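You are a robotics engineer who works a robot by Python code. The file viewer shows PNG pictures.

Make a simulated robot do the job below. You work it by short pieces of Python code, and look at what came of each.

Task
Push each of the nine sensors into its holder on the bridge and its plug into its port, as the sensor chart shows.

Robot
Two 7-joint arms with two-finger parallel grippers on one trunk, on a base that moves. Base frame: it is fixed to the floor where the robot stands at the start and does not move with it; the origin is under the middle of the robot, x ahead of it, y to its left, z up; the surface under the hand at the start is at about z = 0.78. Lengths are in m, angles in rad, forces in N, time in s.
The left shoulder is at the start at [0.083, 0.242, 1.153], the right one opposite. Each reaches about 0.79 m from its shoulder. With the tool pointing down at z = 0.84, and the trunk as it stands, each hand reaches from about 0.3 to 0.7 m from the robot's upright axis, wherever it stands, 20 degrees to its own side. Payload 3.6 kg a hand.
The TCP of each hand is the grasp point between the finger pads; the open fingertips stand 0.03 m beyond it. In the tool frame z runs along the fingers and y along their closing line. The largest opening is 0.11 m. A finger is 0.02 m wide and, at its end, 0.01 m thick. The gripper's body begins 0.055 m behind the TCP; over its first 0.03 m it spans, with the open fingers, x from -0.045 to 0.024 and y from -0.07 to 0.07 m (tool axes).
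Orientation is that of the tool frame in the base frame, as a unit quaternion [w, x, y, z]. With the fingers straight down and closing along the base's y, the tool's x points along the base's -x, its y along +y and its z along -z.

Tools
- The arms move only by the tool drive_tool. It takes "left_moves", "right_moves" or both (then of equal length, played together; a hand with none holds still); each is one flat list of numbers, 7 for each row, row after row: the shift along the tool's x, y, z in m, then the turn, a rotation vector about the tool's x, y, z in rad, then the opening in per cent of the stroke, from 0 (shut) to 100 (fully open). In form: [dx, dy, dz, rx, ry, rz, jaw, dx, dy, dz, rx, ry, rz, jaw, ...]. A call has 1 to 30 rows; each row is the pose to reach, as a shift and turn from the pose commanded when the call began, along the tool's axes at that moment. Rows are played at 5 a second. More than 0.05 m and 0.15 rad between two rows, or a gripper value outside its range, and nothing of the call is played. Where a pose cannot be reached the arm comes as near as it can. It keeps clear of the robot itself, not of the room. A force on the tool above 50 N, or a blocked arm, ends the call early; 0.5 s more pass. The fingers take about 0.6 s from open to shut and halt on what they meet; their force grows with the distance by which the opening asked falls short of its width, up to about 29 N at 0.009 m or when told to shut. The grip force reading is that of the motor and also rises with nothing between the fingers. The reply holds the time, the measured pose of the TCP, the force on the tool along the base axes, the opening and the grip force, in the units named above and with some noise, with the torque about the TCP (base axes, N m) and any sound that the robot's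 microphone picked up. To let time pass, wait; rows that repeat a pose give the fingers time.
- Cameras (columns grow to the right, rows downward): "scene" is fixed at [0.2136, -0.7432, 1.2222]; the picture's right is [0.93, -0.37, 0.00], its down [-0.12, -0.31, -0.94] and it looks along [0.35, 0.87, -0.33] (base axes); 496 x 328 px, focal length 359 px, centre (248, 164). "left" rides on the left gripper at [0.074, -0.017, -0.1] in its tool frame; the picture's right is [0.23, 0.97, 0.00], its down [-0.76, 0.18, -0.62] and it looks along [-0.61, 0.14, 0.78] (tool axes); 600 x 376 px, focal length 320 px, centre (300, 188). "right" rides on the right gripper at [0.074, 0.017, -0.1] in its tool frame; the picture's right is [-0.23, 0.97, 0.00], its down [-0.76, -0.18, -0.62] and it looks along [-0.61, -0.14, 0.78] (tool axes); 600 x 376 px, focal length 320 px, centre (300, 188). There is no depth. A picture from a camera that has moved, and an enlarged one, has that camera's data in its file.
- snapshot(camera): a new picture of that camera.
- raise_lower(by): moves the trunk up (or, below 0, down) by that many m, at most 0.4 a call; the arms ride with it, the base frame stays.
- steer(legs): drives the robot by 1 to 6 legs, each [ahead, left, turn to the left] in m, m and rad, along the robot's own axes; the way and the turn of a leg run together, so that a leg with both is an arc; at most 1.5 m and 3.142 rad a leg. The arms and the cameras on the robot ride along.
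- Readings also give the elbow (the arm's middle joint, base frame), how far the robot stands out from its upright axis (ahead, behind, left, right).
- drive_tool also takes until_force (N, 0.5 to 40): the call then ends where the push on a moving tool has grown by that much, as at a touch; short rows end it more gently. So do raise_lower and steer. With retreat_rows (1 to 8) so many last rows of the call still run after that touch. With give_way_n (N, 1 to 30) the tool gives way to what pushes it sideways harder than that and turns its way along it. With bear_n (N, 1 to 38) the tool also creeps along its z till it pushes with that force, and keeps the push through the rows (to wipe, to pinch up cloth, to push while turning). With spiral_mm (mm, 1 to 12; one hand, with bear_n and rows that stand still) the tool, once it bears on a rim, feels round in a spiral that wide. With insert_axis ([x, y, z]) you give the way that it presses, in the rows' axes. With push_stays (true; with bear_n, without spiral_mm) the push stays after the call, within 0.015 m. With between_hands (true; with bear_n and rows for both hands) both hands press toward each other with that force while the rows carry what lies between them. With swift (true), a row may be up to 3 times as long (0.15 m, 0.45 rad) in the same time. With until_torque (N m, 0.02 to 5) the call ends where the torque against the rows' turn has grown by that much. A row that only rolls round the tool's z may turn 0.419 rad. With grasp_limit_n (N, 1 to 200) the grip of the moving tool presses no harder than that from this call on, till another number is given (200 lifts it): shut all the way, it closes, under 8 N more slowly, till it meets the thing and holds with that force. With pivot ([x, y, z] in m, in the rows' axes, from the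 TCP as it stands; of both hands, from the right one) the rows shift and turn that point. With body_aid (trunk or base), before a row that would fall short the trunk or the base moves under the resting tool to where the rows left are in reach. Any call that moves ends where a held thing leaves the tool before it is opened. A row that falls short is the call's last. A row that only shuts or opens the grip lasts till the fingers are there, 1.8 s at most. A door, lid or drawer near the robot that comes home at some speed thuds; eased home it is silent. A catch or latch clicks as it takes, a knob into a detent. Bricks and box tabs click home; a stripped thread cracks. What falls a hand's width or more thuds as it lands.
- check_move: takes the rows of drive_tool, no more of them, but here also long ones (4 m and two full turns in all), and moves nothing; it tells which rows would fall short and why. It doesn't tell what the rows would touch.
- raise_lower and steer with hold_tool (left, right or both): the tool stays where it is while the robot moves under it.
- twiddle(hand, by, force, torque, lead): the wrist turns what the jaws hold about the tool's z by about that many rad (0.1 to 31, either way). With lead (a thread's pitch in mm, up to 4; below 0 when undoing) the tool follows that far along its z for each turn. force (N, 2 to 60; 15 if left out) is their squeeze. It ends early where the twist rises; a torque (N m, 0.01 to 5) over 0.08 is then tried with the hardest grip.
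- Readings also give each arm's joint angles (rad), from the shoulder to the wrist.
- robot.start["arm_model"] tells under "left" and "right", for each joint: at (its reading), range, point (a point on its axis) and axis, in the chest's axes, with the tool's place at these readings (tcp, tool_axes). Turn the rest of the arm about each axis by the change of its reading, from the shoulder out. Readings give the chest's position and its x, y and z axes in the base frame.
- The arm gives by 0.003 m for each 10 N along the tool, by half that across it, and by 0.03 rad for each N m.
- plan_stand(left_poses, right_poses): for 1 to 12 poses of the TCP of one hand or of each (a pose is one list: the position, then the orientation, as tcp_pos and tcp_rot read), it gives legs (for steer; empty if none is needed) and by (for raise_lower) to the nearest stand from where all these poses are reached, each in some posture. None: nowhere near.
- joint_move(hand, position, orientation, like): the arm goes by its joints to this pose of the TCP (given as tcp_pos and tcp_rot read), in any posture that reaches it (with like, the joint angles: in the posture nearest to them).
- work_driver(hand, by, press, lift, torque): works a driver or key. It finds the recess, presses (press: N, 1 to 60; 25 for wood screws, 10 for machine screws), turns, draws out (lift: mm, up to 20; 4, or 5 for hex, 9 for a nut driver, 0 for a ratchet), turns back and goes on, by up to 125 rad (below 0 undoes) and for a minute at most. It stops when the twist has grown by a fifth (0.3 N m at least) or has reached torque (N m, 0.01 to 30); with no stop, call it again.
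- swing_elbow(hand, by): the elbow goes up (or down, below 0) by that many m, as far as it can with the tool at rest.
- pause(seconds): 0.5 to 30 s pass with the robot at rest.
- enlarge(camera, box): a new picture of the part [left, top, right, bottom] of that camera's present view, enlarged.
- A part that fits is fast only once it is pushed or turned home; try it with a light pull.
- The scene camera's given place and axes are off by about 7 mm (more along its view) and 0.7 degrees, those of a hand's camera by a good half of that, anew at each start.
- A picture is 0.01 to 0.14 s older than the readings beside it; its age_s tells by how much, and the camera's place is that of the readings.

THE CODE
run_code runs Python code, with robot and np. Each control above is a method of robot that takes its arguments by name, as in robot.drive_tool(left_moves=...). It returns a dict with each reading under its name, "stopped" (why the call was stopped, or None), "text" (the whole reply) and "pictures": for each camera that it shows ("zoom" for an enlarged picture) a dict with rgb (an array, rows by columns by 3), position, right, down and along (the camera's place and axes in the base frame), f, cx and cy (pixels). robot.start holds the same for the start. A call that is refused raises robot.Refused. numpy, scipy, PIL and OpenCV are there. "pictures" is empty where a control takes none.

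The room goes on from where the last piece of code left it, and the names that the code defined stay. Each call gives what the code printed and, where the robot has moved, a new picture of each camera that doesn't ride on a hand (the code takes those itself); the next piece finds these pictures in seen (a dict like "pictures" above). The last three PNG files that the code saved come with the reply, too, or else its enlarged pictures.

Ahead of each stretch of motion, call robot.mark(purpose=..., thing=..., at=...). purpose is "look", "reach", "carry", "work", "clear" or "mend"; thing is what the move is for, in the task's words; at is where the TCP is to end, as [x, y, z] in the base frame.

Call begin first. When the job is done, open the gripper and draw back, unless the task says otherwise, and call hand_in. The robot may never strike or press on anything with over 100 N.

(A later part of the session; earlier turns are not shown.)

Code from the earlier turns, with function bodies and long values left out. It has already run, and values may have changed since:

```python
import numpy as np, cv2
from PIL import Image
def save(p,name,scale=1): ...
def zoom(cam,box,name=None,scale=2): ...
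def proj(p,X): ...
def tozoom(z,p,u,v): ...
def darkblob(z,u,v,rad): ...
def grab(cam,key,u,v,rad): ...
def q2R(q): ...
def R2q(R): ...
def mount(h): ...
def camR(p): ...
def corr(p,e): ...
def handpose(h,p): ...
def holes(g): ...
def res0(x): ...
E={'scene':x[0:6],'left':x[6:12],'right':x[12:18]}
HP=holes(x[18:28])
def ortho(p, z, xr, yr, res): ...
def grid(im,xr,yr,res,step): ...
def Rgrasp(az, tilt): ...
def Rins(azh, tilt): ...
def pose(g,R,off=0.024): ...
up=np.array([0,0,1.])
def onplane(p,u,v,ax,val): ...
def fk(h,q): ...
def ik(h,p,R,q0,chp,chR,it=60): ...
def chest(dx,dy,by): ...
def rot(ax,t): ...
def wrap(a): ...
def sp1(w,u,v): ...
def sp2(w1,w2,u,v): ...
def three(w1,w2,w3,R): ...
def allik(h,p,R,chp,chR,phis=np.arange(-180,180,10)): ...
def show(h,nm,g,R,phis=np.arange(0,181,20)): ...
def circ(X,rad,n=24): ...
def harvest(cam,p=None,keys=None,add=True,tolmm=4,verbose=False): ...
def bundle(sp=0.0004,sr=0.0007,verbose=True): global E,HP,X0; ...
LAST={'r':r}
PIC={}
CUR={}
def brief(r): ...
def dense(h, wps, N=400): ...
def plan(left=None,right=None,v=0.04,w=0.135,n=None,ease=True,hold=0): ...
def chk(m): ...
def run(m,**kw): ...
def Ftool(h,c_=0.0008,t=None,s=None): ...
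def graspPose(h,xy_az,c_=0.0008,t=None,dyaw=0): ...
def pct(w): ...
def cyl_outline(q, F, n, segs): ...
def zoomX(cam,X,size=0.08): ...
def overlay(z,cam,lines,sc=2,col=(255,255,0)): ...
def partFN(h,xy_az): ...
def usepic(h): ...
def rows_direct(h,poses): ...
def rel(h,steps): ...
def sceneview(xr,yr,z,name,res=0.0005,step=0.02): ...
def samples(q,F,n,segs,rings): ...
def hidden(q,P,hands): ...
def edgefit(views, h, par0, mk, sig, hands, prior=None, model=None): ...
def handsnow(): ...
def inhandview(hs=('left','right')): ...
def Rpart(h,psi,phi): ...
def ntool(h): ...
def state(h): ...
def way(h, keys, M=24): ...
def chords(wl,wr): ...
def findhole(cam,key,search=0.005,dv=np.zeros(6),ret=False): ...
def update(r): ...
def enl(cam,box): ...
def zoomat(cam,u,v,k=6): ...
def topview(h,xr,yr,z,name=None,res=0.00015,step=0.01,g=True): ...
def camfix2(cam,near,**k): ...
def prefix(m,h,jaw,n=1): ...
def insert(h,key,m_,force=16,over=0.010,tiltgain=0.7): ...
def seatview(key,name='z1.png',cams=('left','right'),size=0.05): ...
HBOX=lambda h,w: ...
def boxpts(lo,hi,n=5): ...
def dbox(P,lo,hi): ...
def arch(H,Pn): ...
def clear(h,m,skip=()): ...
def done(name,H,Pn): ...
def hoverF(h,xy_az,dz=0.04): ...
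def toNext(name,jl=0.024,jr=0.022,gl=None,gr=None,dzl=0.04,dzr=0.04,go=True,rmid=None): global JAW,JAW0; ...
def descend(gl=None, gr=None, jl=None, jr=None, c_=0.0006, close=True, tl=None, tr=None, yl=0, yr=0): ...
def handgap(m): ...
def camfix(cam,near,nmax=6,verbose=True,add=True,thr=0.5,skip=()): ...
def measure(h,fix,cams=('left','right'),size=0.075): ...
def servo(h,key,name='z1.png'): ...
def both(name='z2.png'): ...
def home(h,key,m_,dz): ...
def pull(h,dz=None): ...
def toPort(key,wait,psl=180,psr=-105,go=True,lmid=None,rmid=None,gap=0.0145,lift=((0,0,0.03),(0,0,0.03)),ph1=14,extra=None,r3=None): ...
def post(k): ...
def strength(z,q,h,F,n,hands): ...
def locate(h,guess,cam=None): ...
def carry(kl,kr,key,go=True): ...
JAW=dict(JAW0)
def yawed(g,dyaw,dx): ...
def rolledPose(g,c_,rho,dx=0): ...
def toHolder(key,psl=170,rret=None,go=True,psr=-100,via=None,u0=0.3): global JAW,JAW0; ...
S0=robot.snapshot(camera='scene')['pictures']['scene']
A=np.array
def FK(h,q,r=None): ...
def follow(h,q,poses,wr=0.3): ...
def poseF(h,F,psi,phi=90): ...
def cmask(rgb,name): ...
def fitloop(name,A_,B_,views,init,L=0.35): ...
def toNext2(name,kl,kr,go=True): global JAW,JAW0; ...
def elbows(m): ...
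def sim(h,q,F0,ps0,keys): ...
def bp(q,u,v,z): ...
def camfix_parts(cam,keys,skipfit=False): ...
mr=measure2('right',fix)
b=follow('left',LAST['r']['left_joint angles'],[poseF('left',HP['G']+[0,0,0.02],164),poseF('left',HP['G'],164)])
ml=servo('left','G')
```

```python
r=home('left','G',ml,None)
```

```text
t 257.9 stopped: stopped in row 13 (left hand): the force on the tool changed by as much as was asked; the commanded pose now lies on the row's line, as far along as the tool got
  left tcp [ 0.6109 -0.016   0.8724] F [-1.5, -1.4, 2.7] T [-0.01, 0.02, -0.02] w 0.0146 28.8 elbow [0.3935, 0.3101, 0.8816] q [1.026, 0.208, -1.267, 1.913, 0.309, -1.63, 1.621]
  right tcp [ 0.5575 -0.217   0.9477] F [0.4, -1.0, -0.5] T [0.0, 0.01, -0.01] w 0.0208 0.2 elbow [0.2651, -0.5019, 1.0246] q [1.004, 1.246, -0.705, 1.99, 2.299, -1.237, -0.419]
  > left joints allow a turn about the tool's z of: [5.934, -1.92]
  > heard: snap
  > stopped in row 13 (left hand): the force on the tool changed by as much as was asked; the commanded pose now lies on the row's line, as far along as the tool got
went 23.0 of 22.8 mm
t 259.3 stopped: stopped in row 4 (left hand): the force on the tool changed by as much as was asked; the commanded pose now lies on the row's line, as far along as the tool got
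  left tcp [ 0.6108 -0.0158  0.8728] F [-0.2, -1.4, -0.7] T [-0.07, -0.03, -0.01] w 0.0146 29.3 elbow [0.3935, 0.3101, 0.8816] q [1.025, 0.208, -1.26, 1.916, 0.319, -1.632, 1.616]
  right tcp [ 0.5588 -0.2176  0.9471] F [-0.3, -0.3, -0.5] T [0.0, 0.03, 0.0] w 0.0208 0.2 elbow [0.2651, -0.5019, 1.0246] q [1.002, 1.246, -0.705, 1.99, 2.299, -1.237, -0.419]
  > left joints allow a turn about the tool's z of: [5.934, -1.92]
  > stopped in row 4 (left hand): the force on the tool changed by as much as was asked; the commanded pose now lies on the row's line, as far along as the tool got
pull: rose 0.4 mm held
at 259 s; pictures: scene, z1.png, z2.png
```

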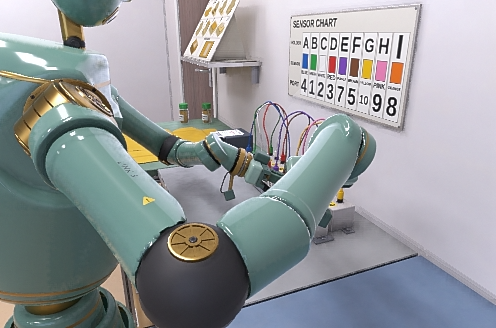

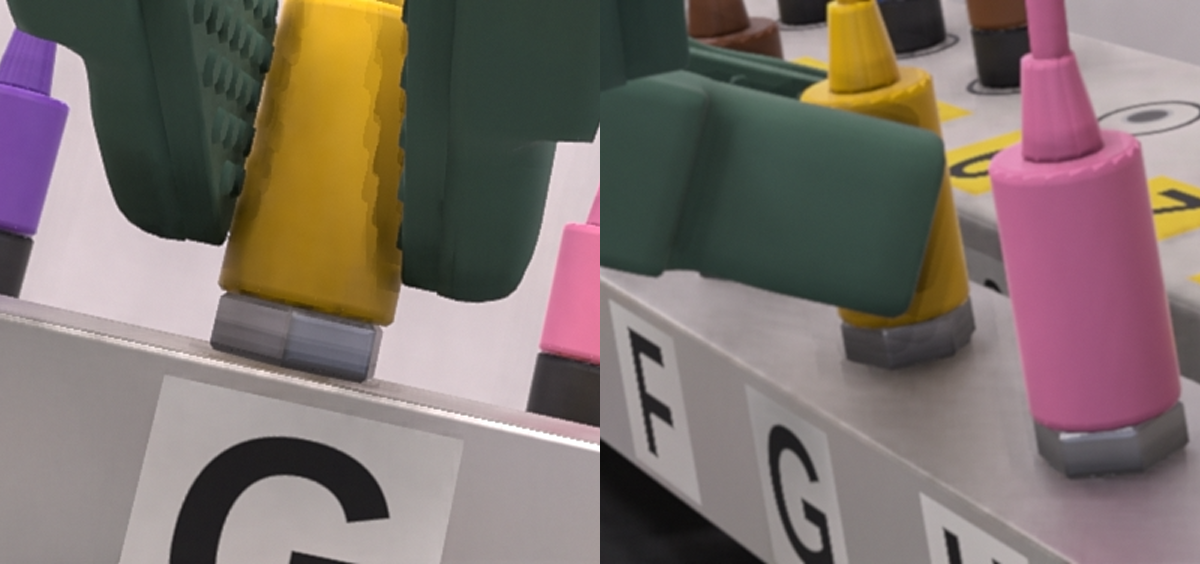

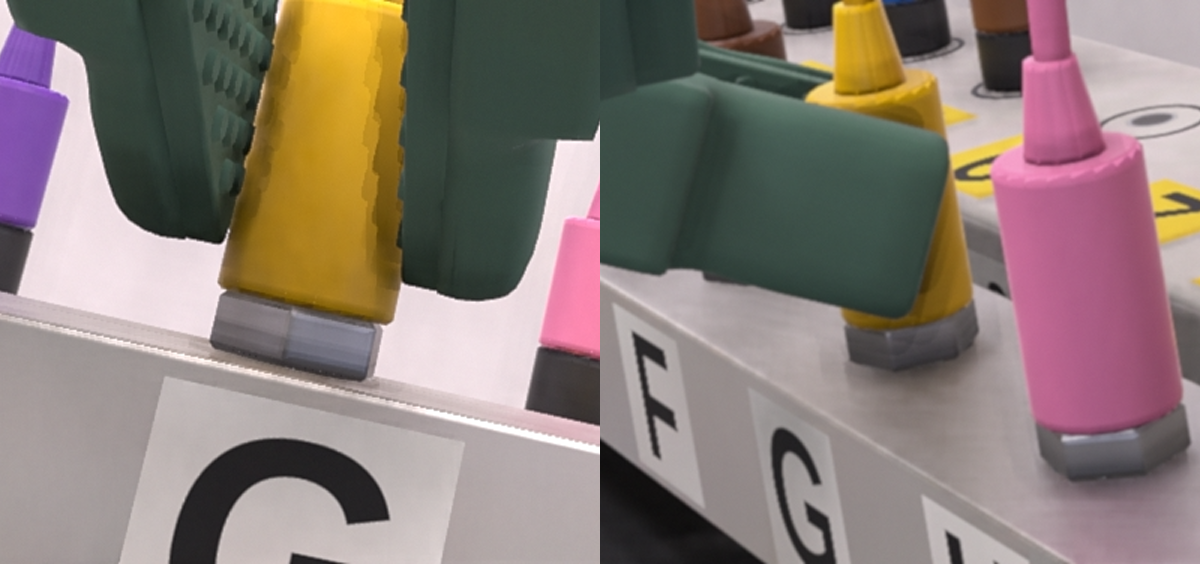

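```python
done('yellow','G',10)
cam=corr(S0,E['scene'])['position']
def occl(P):
    segs=np.vstack([P[1]+(P[3]-P[1])*s for s in np.linspace(0,1,8)]+[P[3]+(P[5]-P[3])*s for s in np.linspace(0,1,8)]+[P[5]+(P[6]-P[5])*s for s in np.linspace(0,3.3,6)]); n=0; o=''
    for k,X in HP.items():
        d=X+up*0.01-cam; t=np.clip((segs-cam)@d/(d@d),0,1); e=np.linalg.norm(segs-cam-t[:,None]*d,axis=1).min()
        if e<0.052: o+=str(k)+' '
    return o
Fr,pr_,phr=state('right'); qr=LAST['r']['right_joint angles']
for F,ps,ph in(([0.50,-0.21,0.90],-120,60),([0.48,-0.20,0.92],-110,45),([0.47,-0.20,0.92],-105,25),([0.48,-0.2,0.96],-115,60),([0.46,-0.22,0.95],-110,40)):
    o=follow('right',qr,[poseF('right',Fr+(A(F)-Fr)*s,pr_+(ps-pr_)*s,phr+(ph-phr)*s) for s in np.linspace(0.1,1,10)]); print(F,ps,ph,o[-1][0].round(2),o[-1][1][3].round(2),'hides',occl(o[-1][1]))
```

```text
[0.5, -0.21, 0.9] -120 60 [ 1.33  1.2  -0.94  2.28  2.12 -1.77  0.53] [ 0.3  -0.49  1.05] hides A B C D E F G H 1 2 3 4 5 6 
[0.48, -0.2, 0.92] -110 45 [ 1.65  1.02 -1.19  2.25  2.4  -2.14  0.75] [ 0.36 -0.46  1.08] hides A B C D E F G H I 1 2 3 4 5 6 7 8 
[0.47, -0.2, 0.92] -105 25 [ 1.93  0.79 -1.55  2.18  2.62 -2.38  0.98] [ 0.41 -0.41  1.12] hides A B C D E F 1 2 3 4 5 
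[0.48, -0.2, 0.96] -115 60 [ 1.53  1.18 -0.93  2.3   2.38 -1.92  0.6 ] [ 0.31 -0.49  1.07] hides A B C D E F G 1 2 3 4 5 
[0.46, -0.22, 0.95] -110 40 [ 1.8   1.04 -1.24  2.27  2.61 -2.29  0.87] [ 0.35 -0.47  1.1 ] hides A B C D E F G H 1 2 3 4 5 6 7 8
at 259 s; pictures: none, as the robot has not moved
```

```python
JAW0=dict(JAW); JAW['left']=pct(0.026)
Fl,pl_,_=state('left'); Fr,pr_,phr=state('right'); zl=CUR['left'][1][:,2]
wl=way('left',[(0.3,Fl-zl*0.04,pl_,90,pct(0.026)),(1,A([0.52,0.065,0.885]),166,68,85)])
wr=way('right',[(0.3,Fr+[-0.012,-0.002,-0.001],pr_-2,86,30),(1,A([0.50,-0.21,0.905]),-120,68,85)])
mfin=prefix(plan(left=wl,right=wr),'left',pct(0.026),2); JAW=dict(JAW0); t=chk(mfin); clear('left',mfin); clear('right',mfin); handgap(mfin); elbows(mfin)
```

```text
8 rows; every row is in reach
 clear left {'bridge': (8, 't1', 1), 'module': (35, 't1', 1), 'loop brown': (18, 'f1', 1), 'loop pink': (25, 't2', 1), 'loop yellow': (14, 't1', 1), 'post F': (12, 'f1', 1), 'post H': (15, 't2', 1), 'post G': (4, 't1', 1)}
 clear right {}
 hand gap mm [127 127 129 145 170 192 206 209]
  left elbow lowest [0.305 0.234 0.817] end [0.305 0.234 0.817] forearm axis to loops 0.193
  right elbow lowest [ 0.268 -0.5    1.025] end [ 0.263 -0.507  1.054] forearm axis to loops 0.295
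at 259 s; pictures: scene
```

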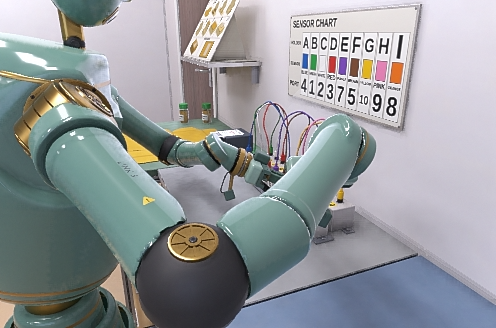

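```python
ql=LAST['r']['left_joint angles']
for F,ps,ph in(([0.54,0.03,0.885],164,90),([0.55,0.07,0.885],160,90),([0.54,0.08,0.885],150,88),([0.55,0.10,0.885],160,88),([0.53,0.10,0.89],150,85),([0.55,0.12,0.885],165,90)):
    F1=Fl-zl*0.04; ps_=[poseF('left',F1,pl_,90)]+[poseF('left',F1+(A(F)-F1)*s,pl_+(ps-pl_)*s,90+(ph-90)*s) for s in np.linspace(0.1,1,10)]
    o=follow('left',ql,ps_); p,R=ps_[-1]; m_,Rm=mount('left'); q=dict(PIC['left']); q['position']=p+R@m_; q['right'],q['down'],q['along']=(R@Rm).T
    vis=[k for k,X in HP.items() if 5<proj(q,X)[0]<595 and 5<proj(q,X)[1]<371]
    print(F,ps,ph,o[-1][0].round(2),o[-1][1][3].round(3),vis)
```

```text
[0.54, 0.03, 0.885] 164 90 [ 0.84  0.28 -1.19  2.37  0.42 -2.05  1.64] [0.351 0.334 0.849] ['C', 'D', 'E', 'F', 'G', 'H', 'I', 2, 3, 4, 5, 6, 7, 8, 9, 10]
[0.55, 0.07, 0.885] 160 90 [ 0.9   0.51 -1.16  2.45  0.48 -1.84  1.59] [0.353 0.401 0.878] ['C', 'D', 'E', 'F', 'G', 'H', 'I', 2, 3, 4, 5, 6, 7, 8, 9, 10]
[0.54, 0.08, 0.885] 150 88 [ 0.98  0.69 -1.17  2.5   0.57 -1.57  1.46] [0.351 0.451 0.914] ['C', 'D', 'E', 'F', 'G', 'H', 'I', 2, 3, 4, 5, 6, 7, 8, 9, 10]
[0.55, 0.1, 0.885] 160 88 [ 0.9   0.62 -1.11  2.5   0.56 -1.8   1.58] [0.344 0.432 0.891] ['B', 'C', 'D', 'E', 'F', 'G', 'H', 'I', 1, 2, 3, 4, 5, 6, 7, 8, 9, 10]
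[0.53, 0.1, 0.89] 150 85 [ 0.97  0.74 -1.1   2.56  0.7  -1.62  1.45] [0.343 0.465 0.921] ['B', 'C', 'D', 'E', 'F', 'G', 'H', 'I', 2, 3, 4, 5, 6, 7, 8, 9, 10]
[0.55, 0.12, 0.885] 165 90 [ 0.85  0.63 -1.1   2.52  0.48 -1.85  1.63] [0.332 0.437 0.885] ['A', 'B', 'C', 'D', 'E', 'F', 'G', 1, 2, 3, 4, 5, 6, 7, 8, 9, 10]
at 259 s; pictures: none, as the robot has not moved
```

```python
JAW0=dict(JAW); JAW['left']=pct(0.026)
wl=way('left',[(0.35,Fl-zl*0.04,pl_,90,pct(0.026)),(1,A([0.535,0.06,0.886]),152,88,55)])
wr=way('right',[(0.35,Fr+[-0.005,-0.004,0],pr_,90,28),(1,A([0.545,-0.21,0.915]),-108,88,55)])
mfin=prefix(plan(left=wl,right=wr),'left',pct(0.026),2); JAW=dict(JAW0); t=chk(mfin); clear('left',mfin); clear('right',mfin); handgap(mfin); elbows(mfin)
```

```text
7 rows; every row is in reach
 clear left {'bridge': (8, 't1', 1), 'module': (35, 't1', 1), 'loop brown': (18, 'f1', 1), 'loop pink': (25, 't2', 1), 'loop yellow': (14, 't1', 1), 'post F': (12, 'f1', 1), 'post H': (15, 't2', 1), 'post G': (4, 't1', 1)}
 clear right {}
 hand gap mm [127 127 131 158 200 228 238]
  left elbow lowest [0.376 0.323 0.867] end [0.357 0.418 0.892] forearm axis to loops 0.193
  right elbow lowest [ 0.268 -0.5    1.025] end [ 0.246 -0.51   1.044] forearm axis to loops 0.295
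at 259 s; pictures: scene
```

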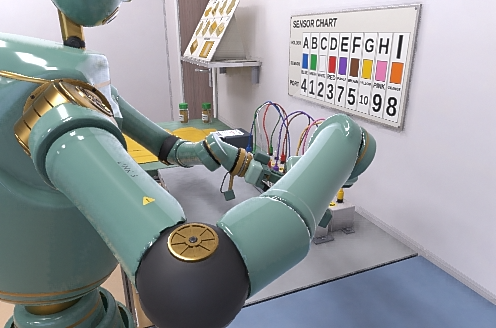

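```python
robot.mark(purpose='clear',thing='yellow sensor and the bridge',at=[float(x) for x in wl[-1][1]])
r=run(mfin)
both('z1.png')
z=zoomX('scene',np.array([0.67,0.12,0.92]),0.3); save(z,'z2.png',2)
```

```text
t 261.4 stopped: None
  left tcp [0.5148 0.071  0.9156] F [0.7, -0.3, 0.3] T [0.01, 0.02, -0.04] w 0.0605 0.0 elbow [0.3595, 0.4171, 0.8869] q [0.941, 0.559, -1.164, 2.484, 0.567, -1.735, 1.503]
  right tcp [ 0.5377 -0.2303  0.9496] F [0.7, 0.2, -0.5] T [-0.03, 0.03, -0.04] w 0.0599 0.1 elbow [0.2433, -0.5091, 1.0446] q [0.972, 1.342, -0.689, 2.059, 2.318, -1.213, -0.41]
  > left joints allow a turn about the tool's z of: [6.109, -2.443]
  > right joints allow a turn about the tool's z of: [3.491, -3.665]
at 261 s; pictures: scene, z1.png, z2.png
```

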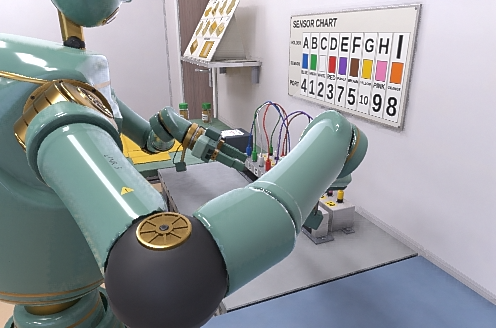

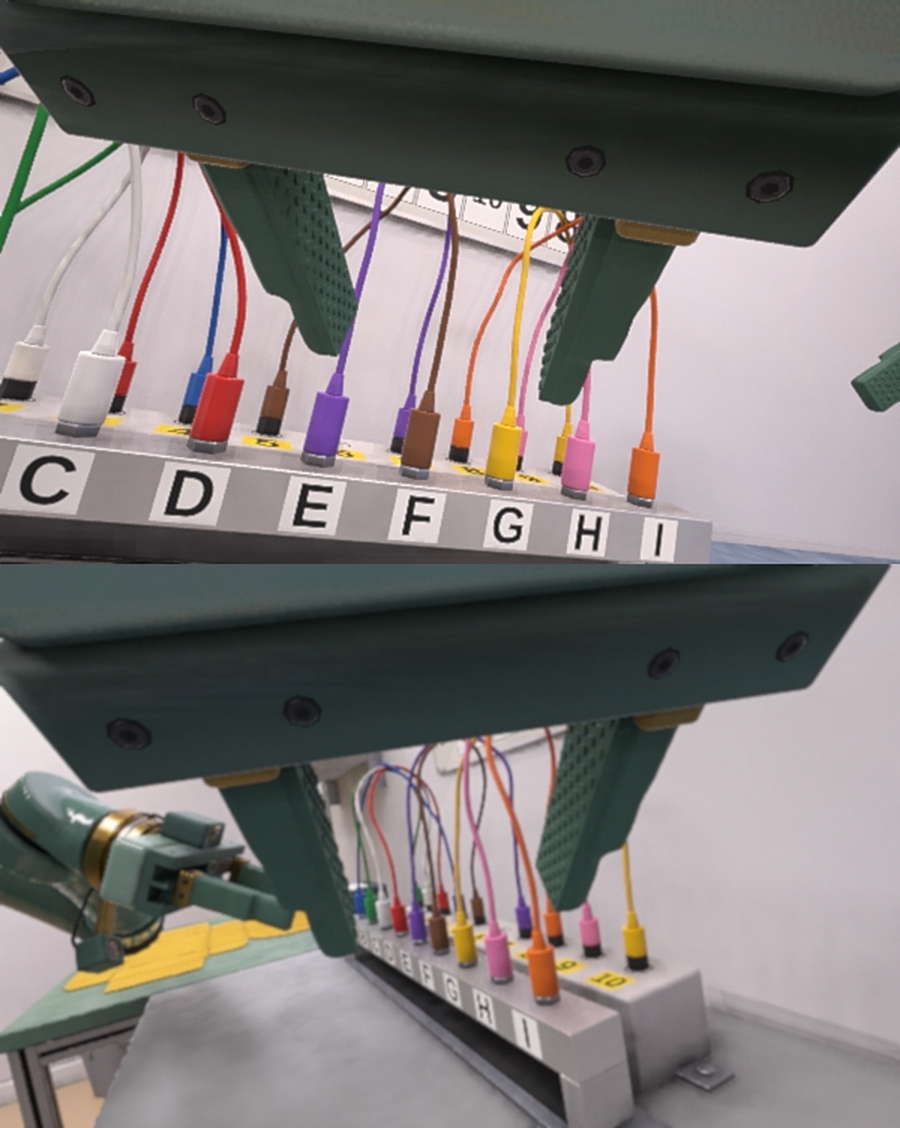

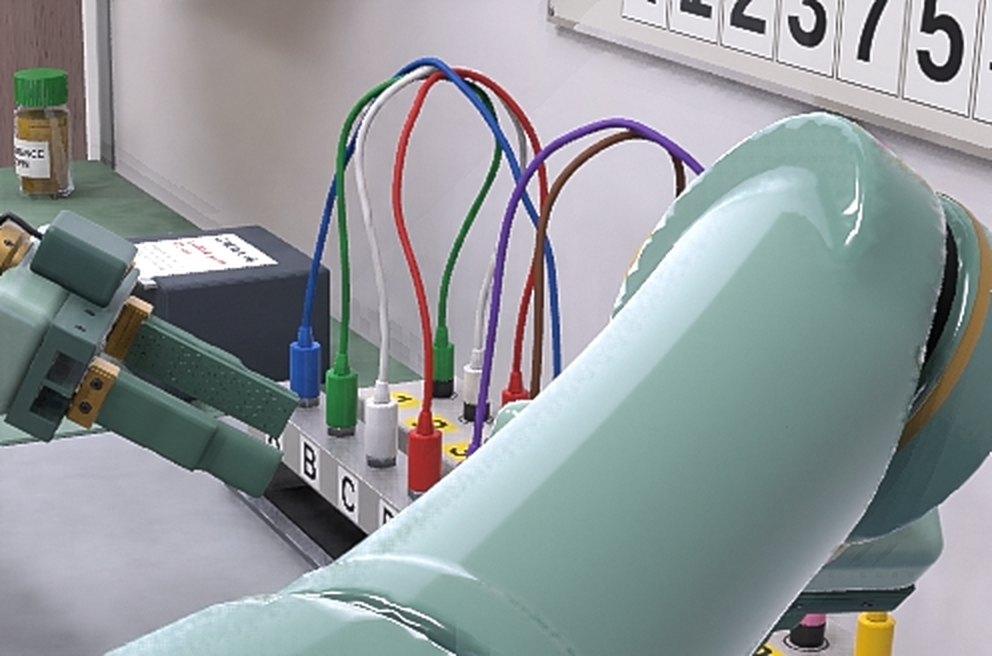

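```python
from PIL import ImageDraw
def tile(cam,k,size=0.045):
    X=HP[k]+[0,0,0.014]; z=zoomX(cam,X,size); q=corr(z,E[cam]); uv=proj(q,X); s=q['f']/((X-q['position'])@q['along'])
    im=Image.fromarray(z['rgb']).crop([int(uv[0]-0.018*s),int(uv[1]-0.024*s),int(uv[0]+0.018*s),int(uv[1]+0.024*s)]).resize((300,400),Image.LANCZOS)
    if cam!='scene': im=im.rotate(180)
    ImageDraw.Draw(im).text((4,4),'%s %s'%(k,cam),fill=(0,0,0)); return np.array(im)
S0=robot.snapshot(camera='scene')['pictures']['scene']
a=[tile(c,k) for c,k in(('scene','A'),('scene','B'),('left','C'),('left','D'),('left','E'),('left','F'),('left','G'),('left','H'),('left','I'),('right','A'))]
b=[tile(c,k) for c,k in(('scene',1),('left',2),('left',3),('left',4),('left',5),('right',7),('left',8),('right',9),('right',10),('right',3))]
Image.fromarray(np.vstack([np.hstack(a[:5]),np.hstack(a[5:])])).save('z1.png'); Image.fromarray(np.vstack([np.hstack(b[:5]),np.hstack(b[5:])])).save('z2.png')
zoom('scene',[280,0,430,130],'z3.png',2);
```

```text
at 261 s; pictures: z1.png, z2.png, z3.png
```

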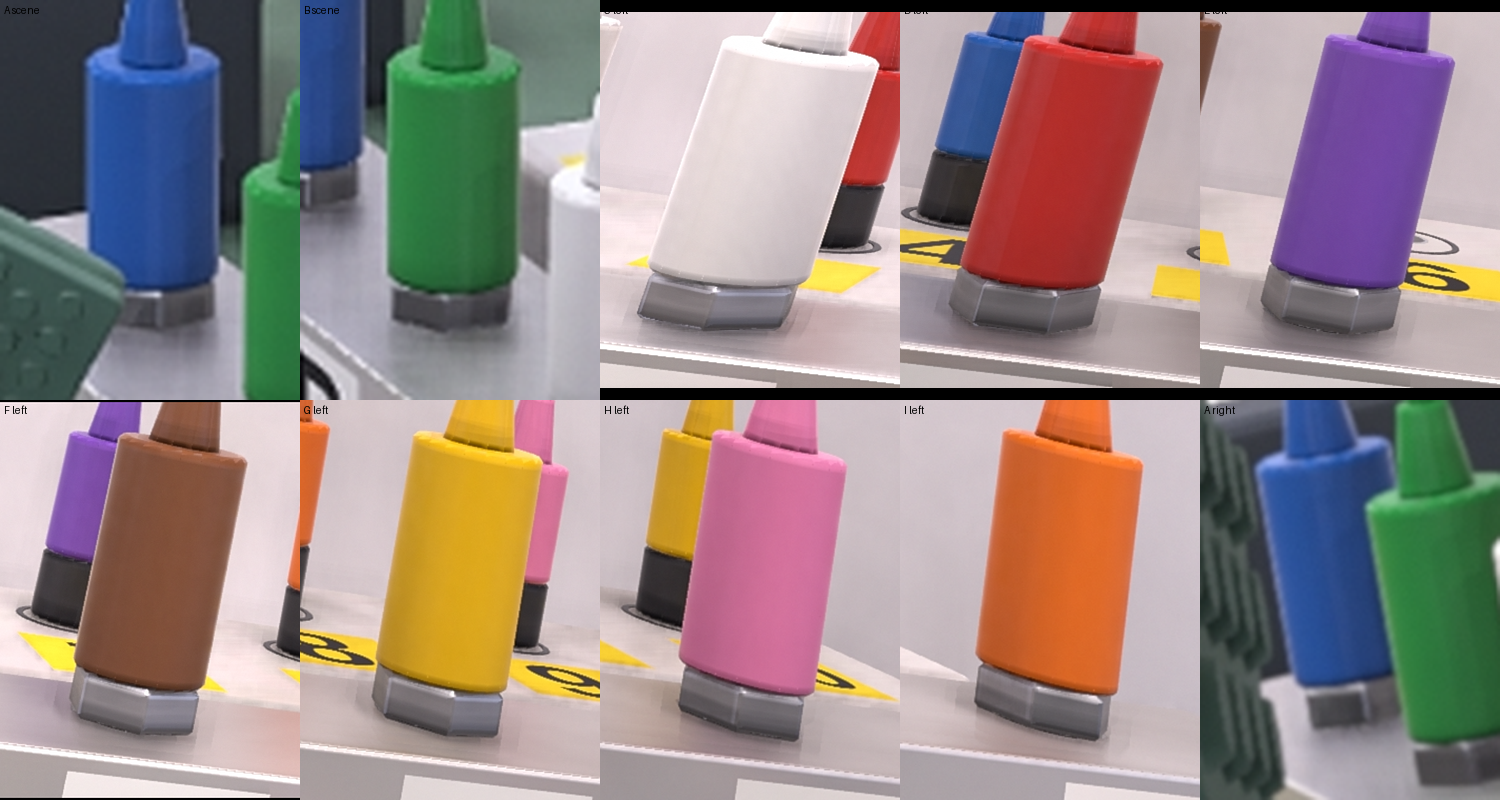

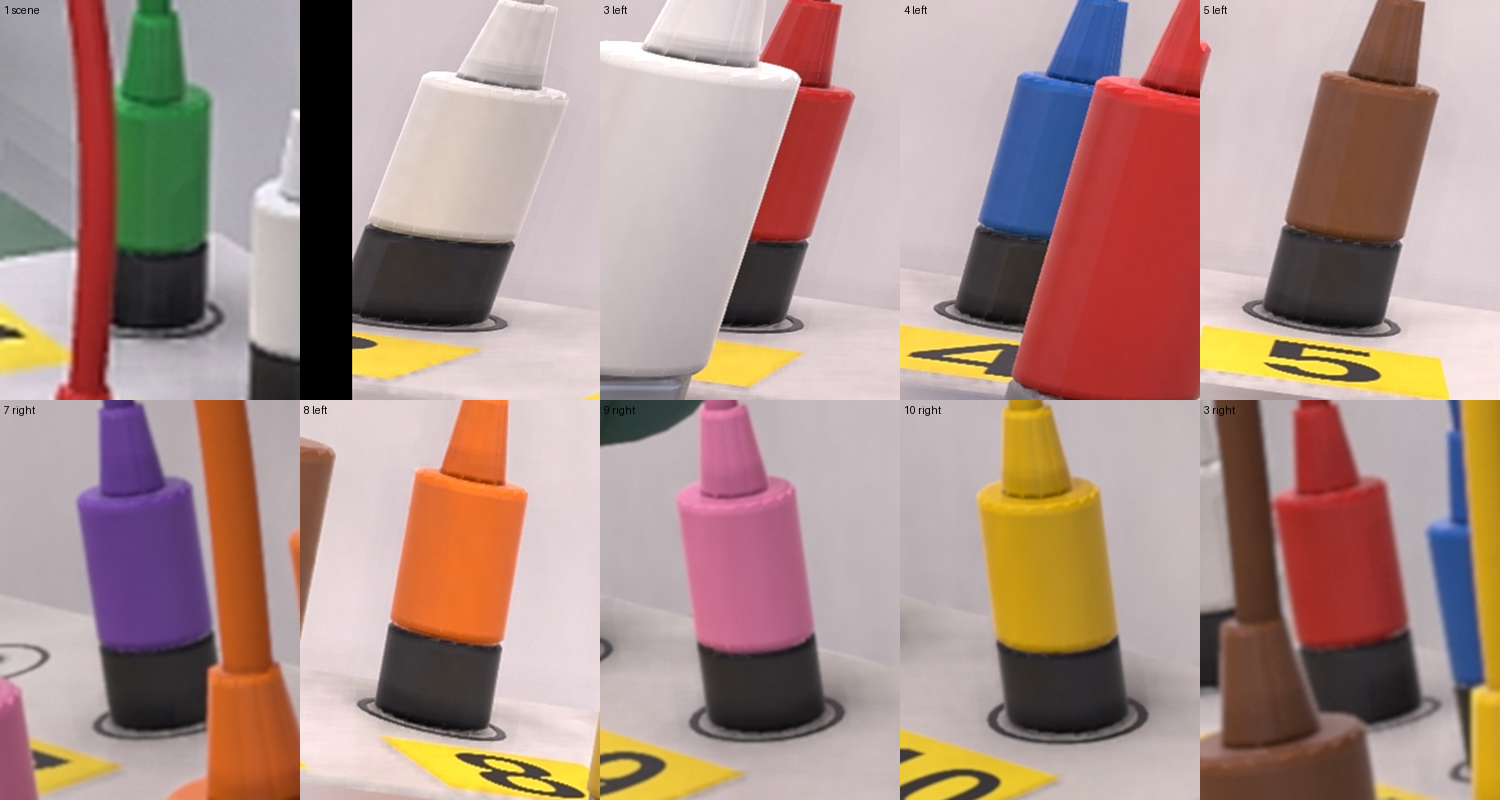

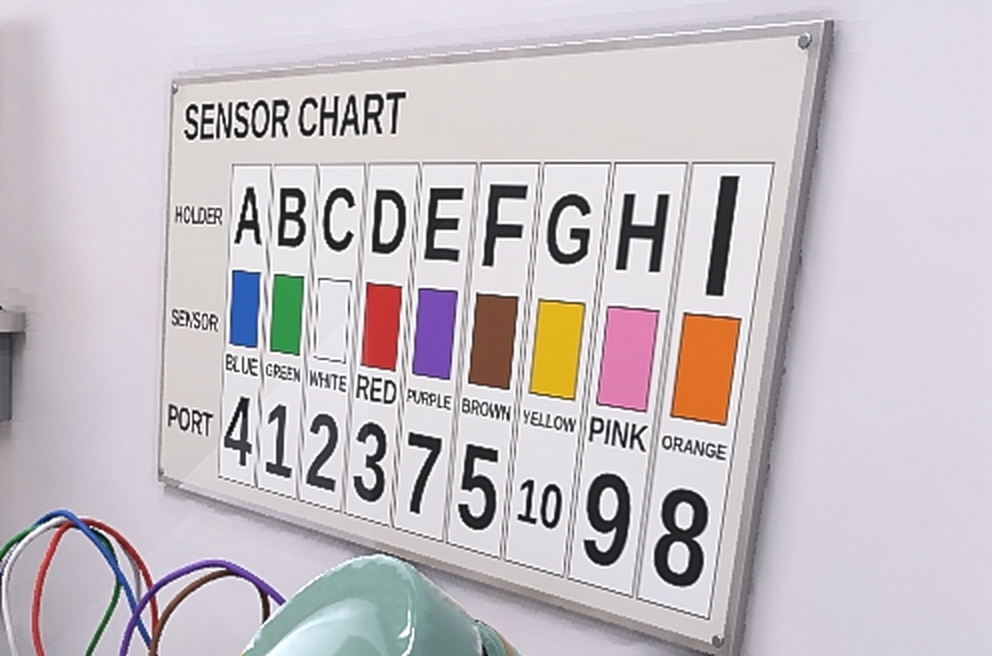

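Request:
hand_in()

```text
Handed in.
```

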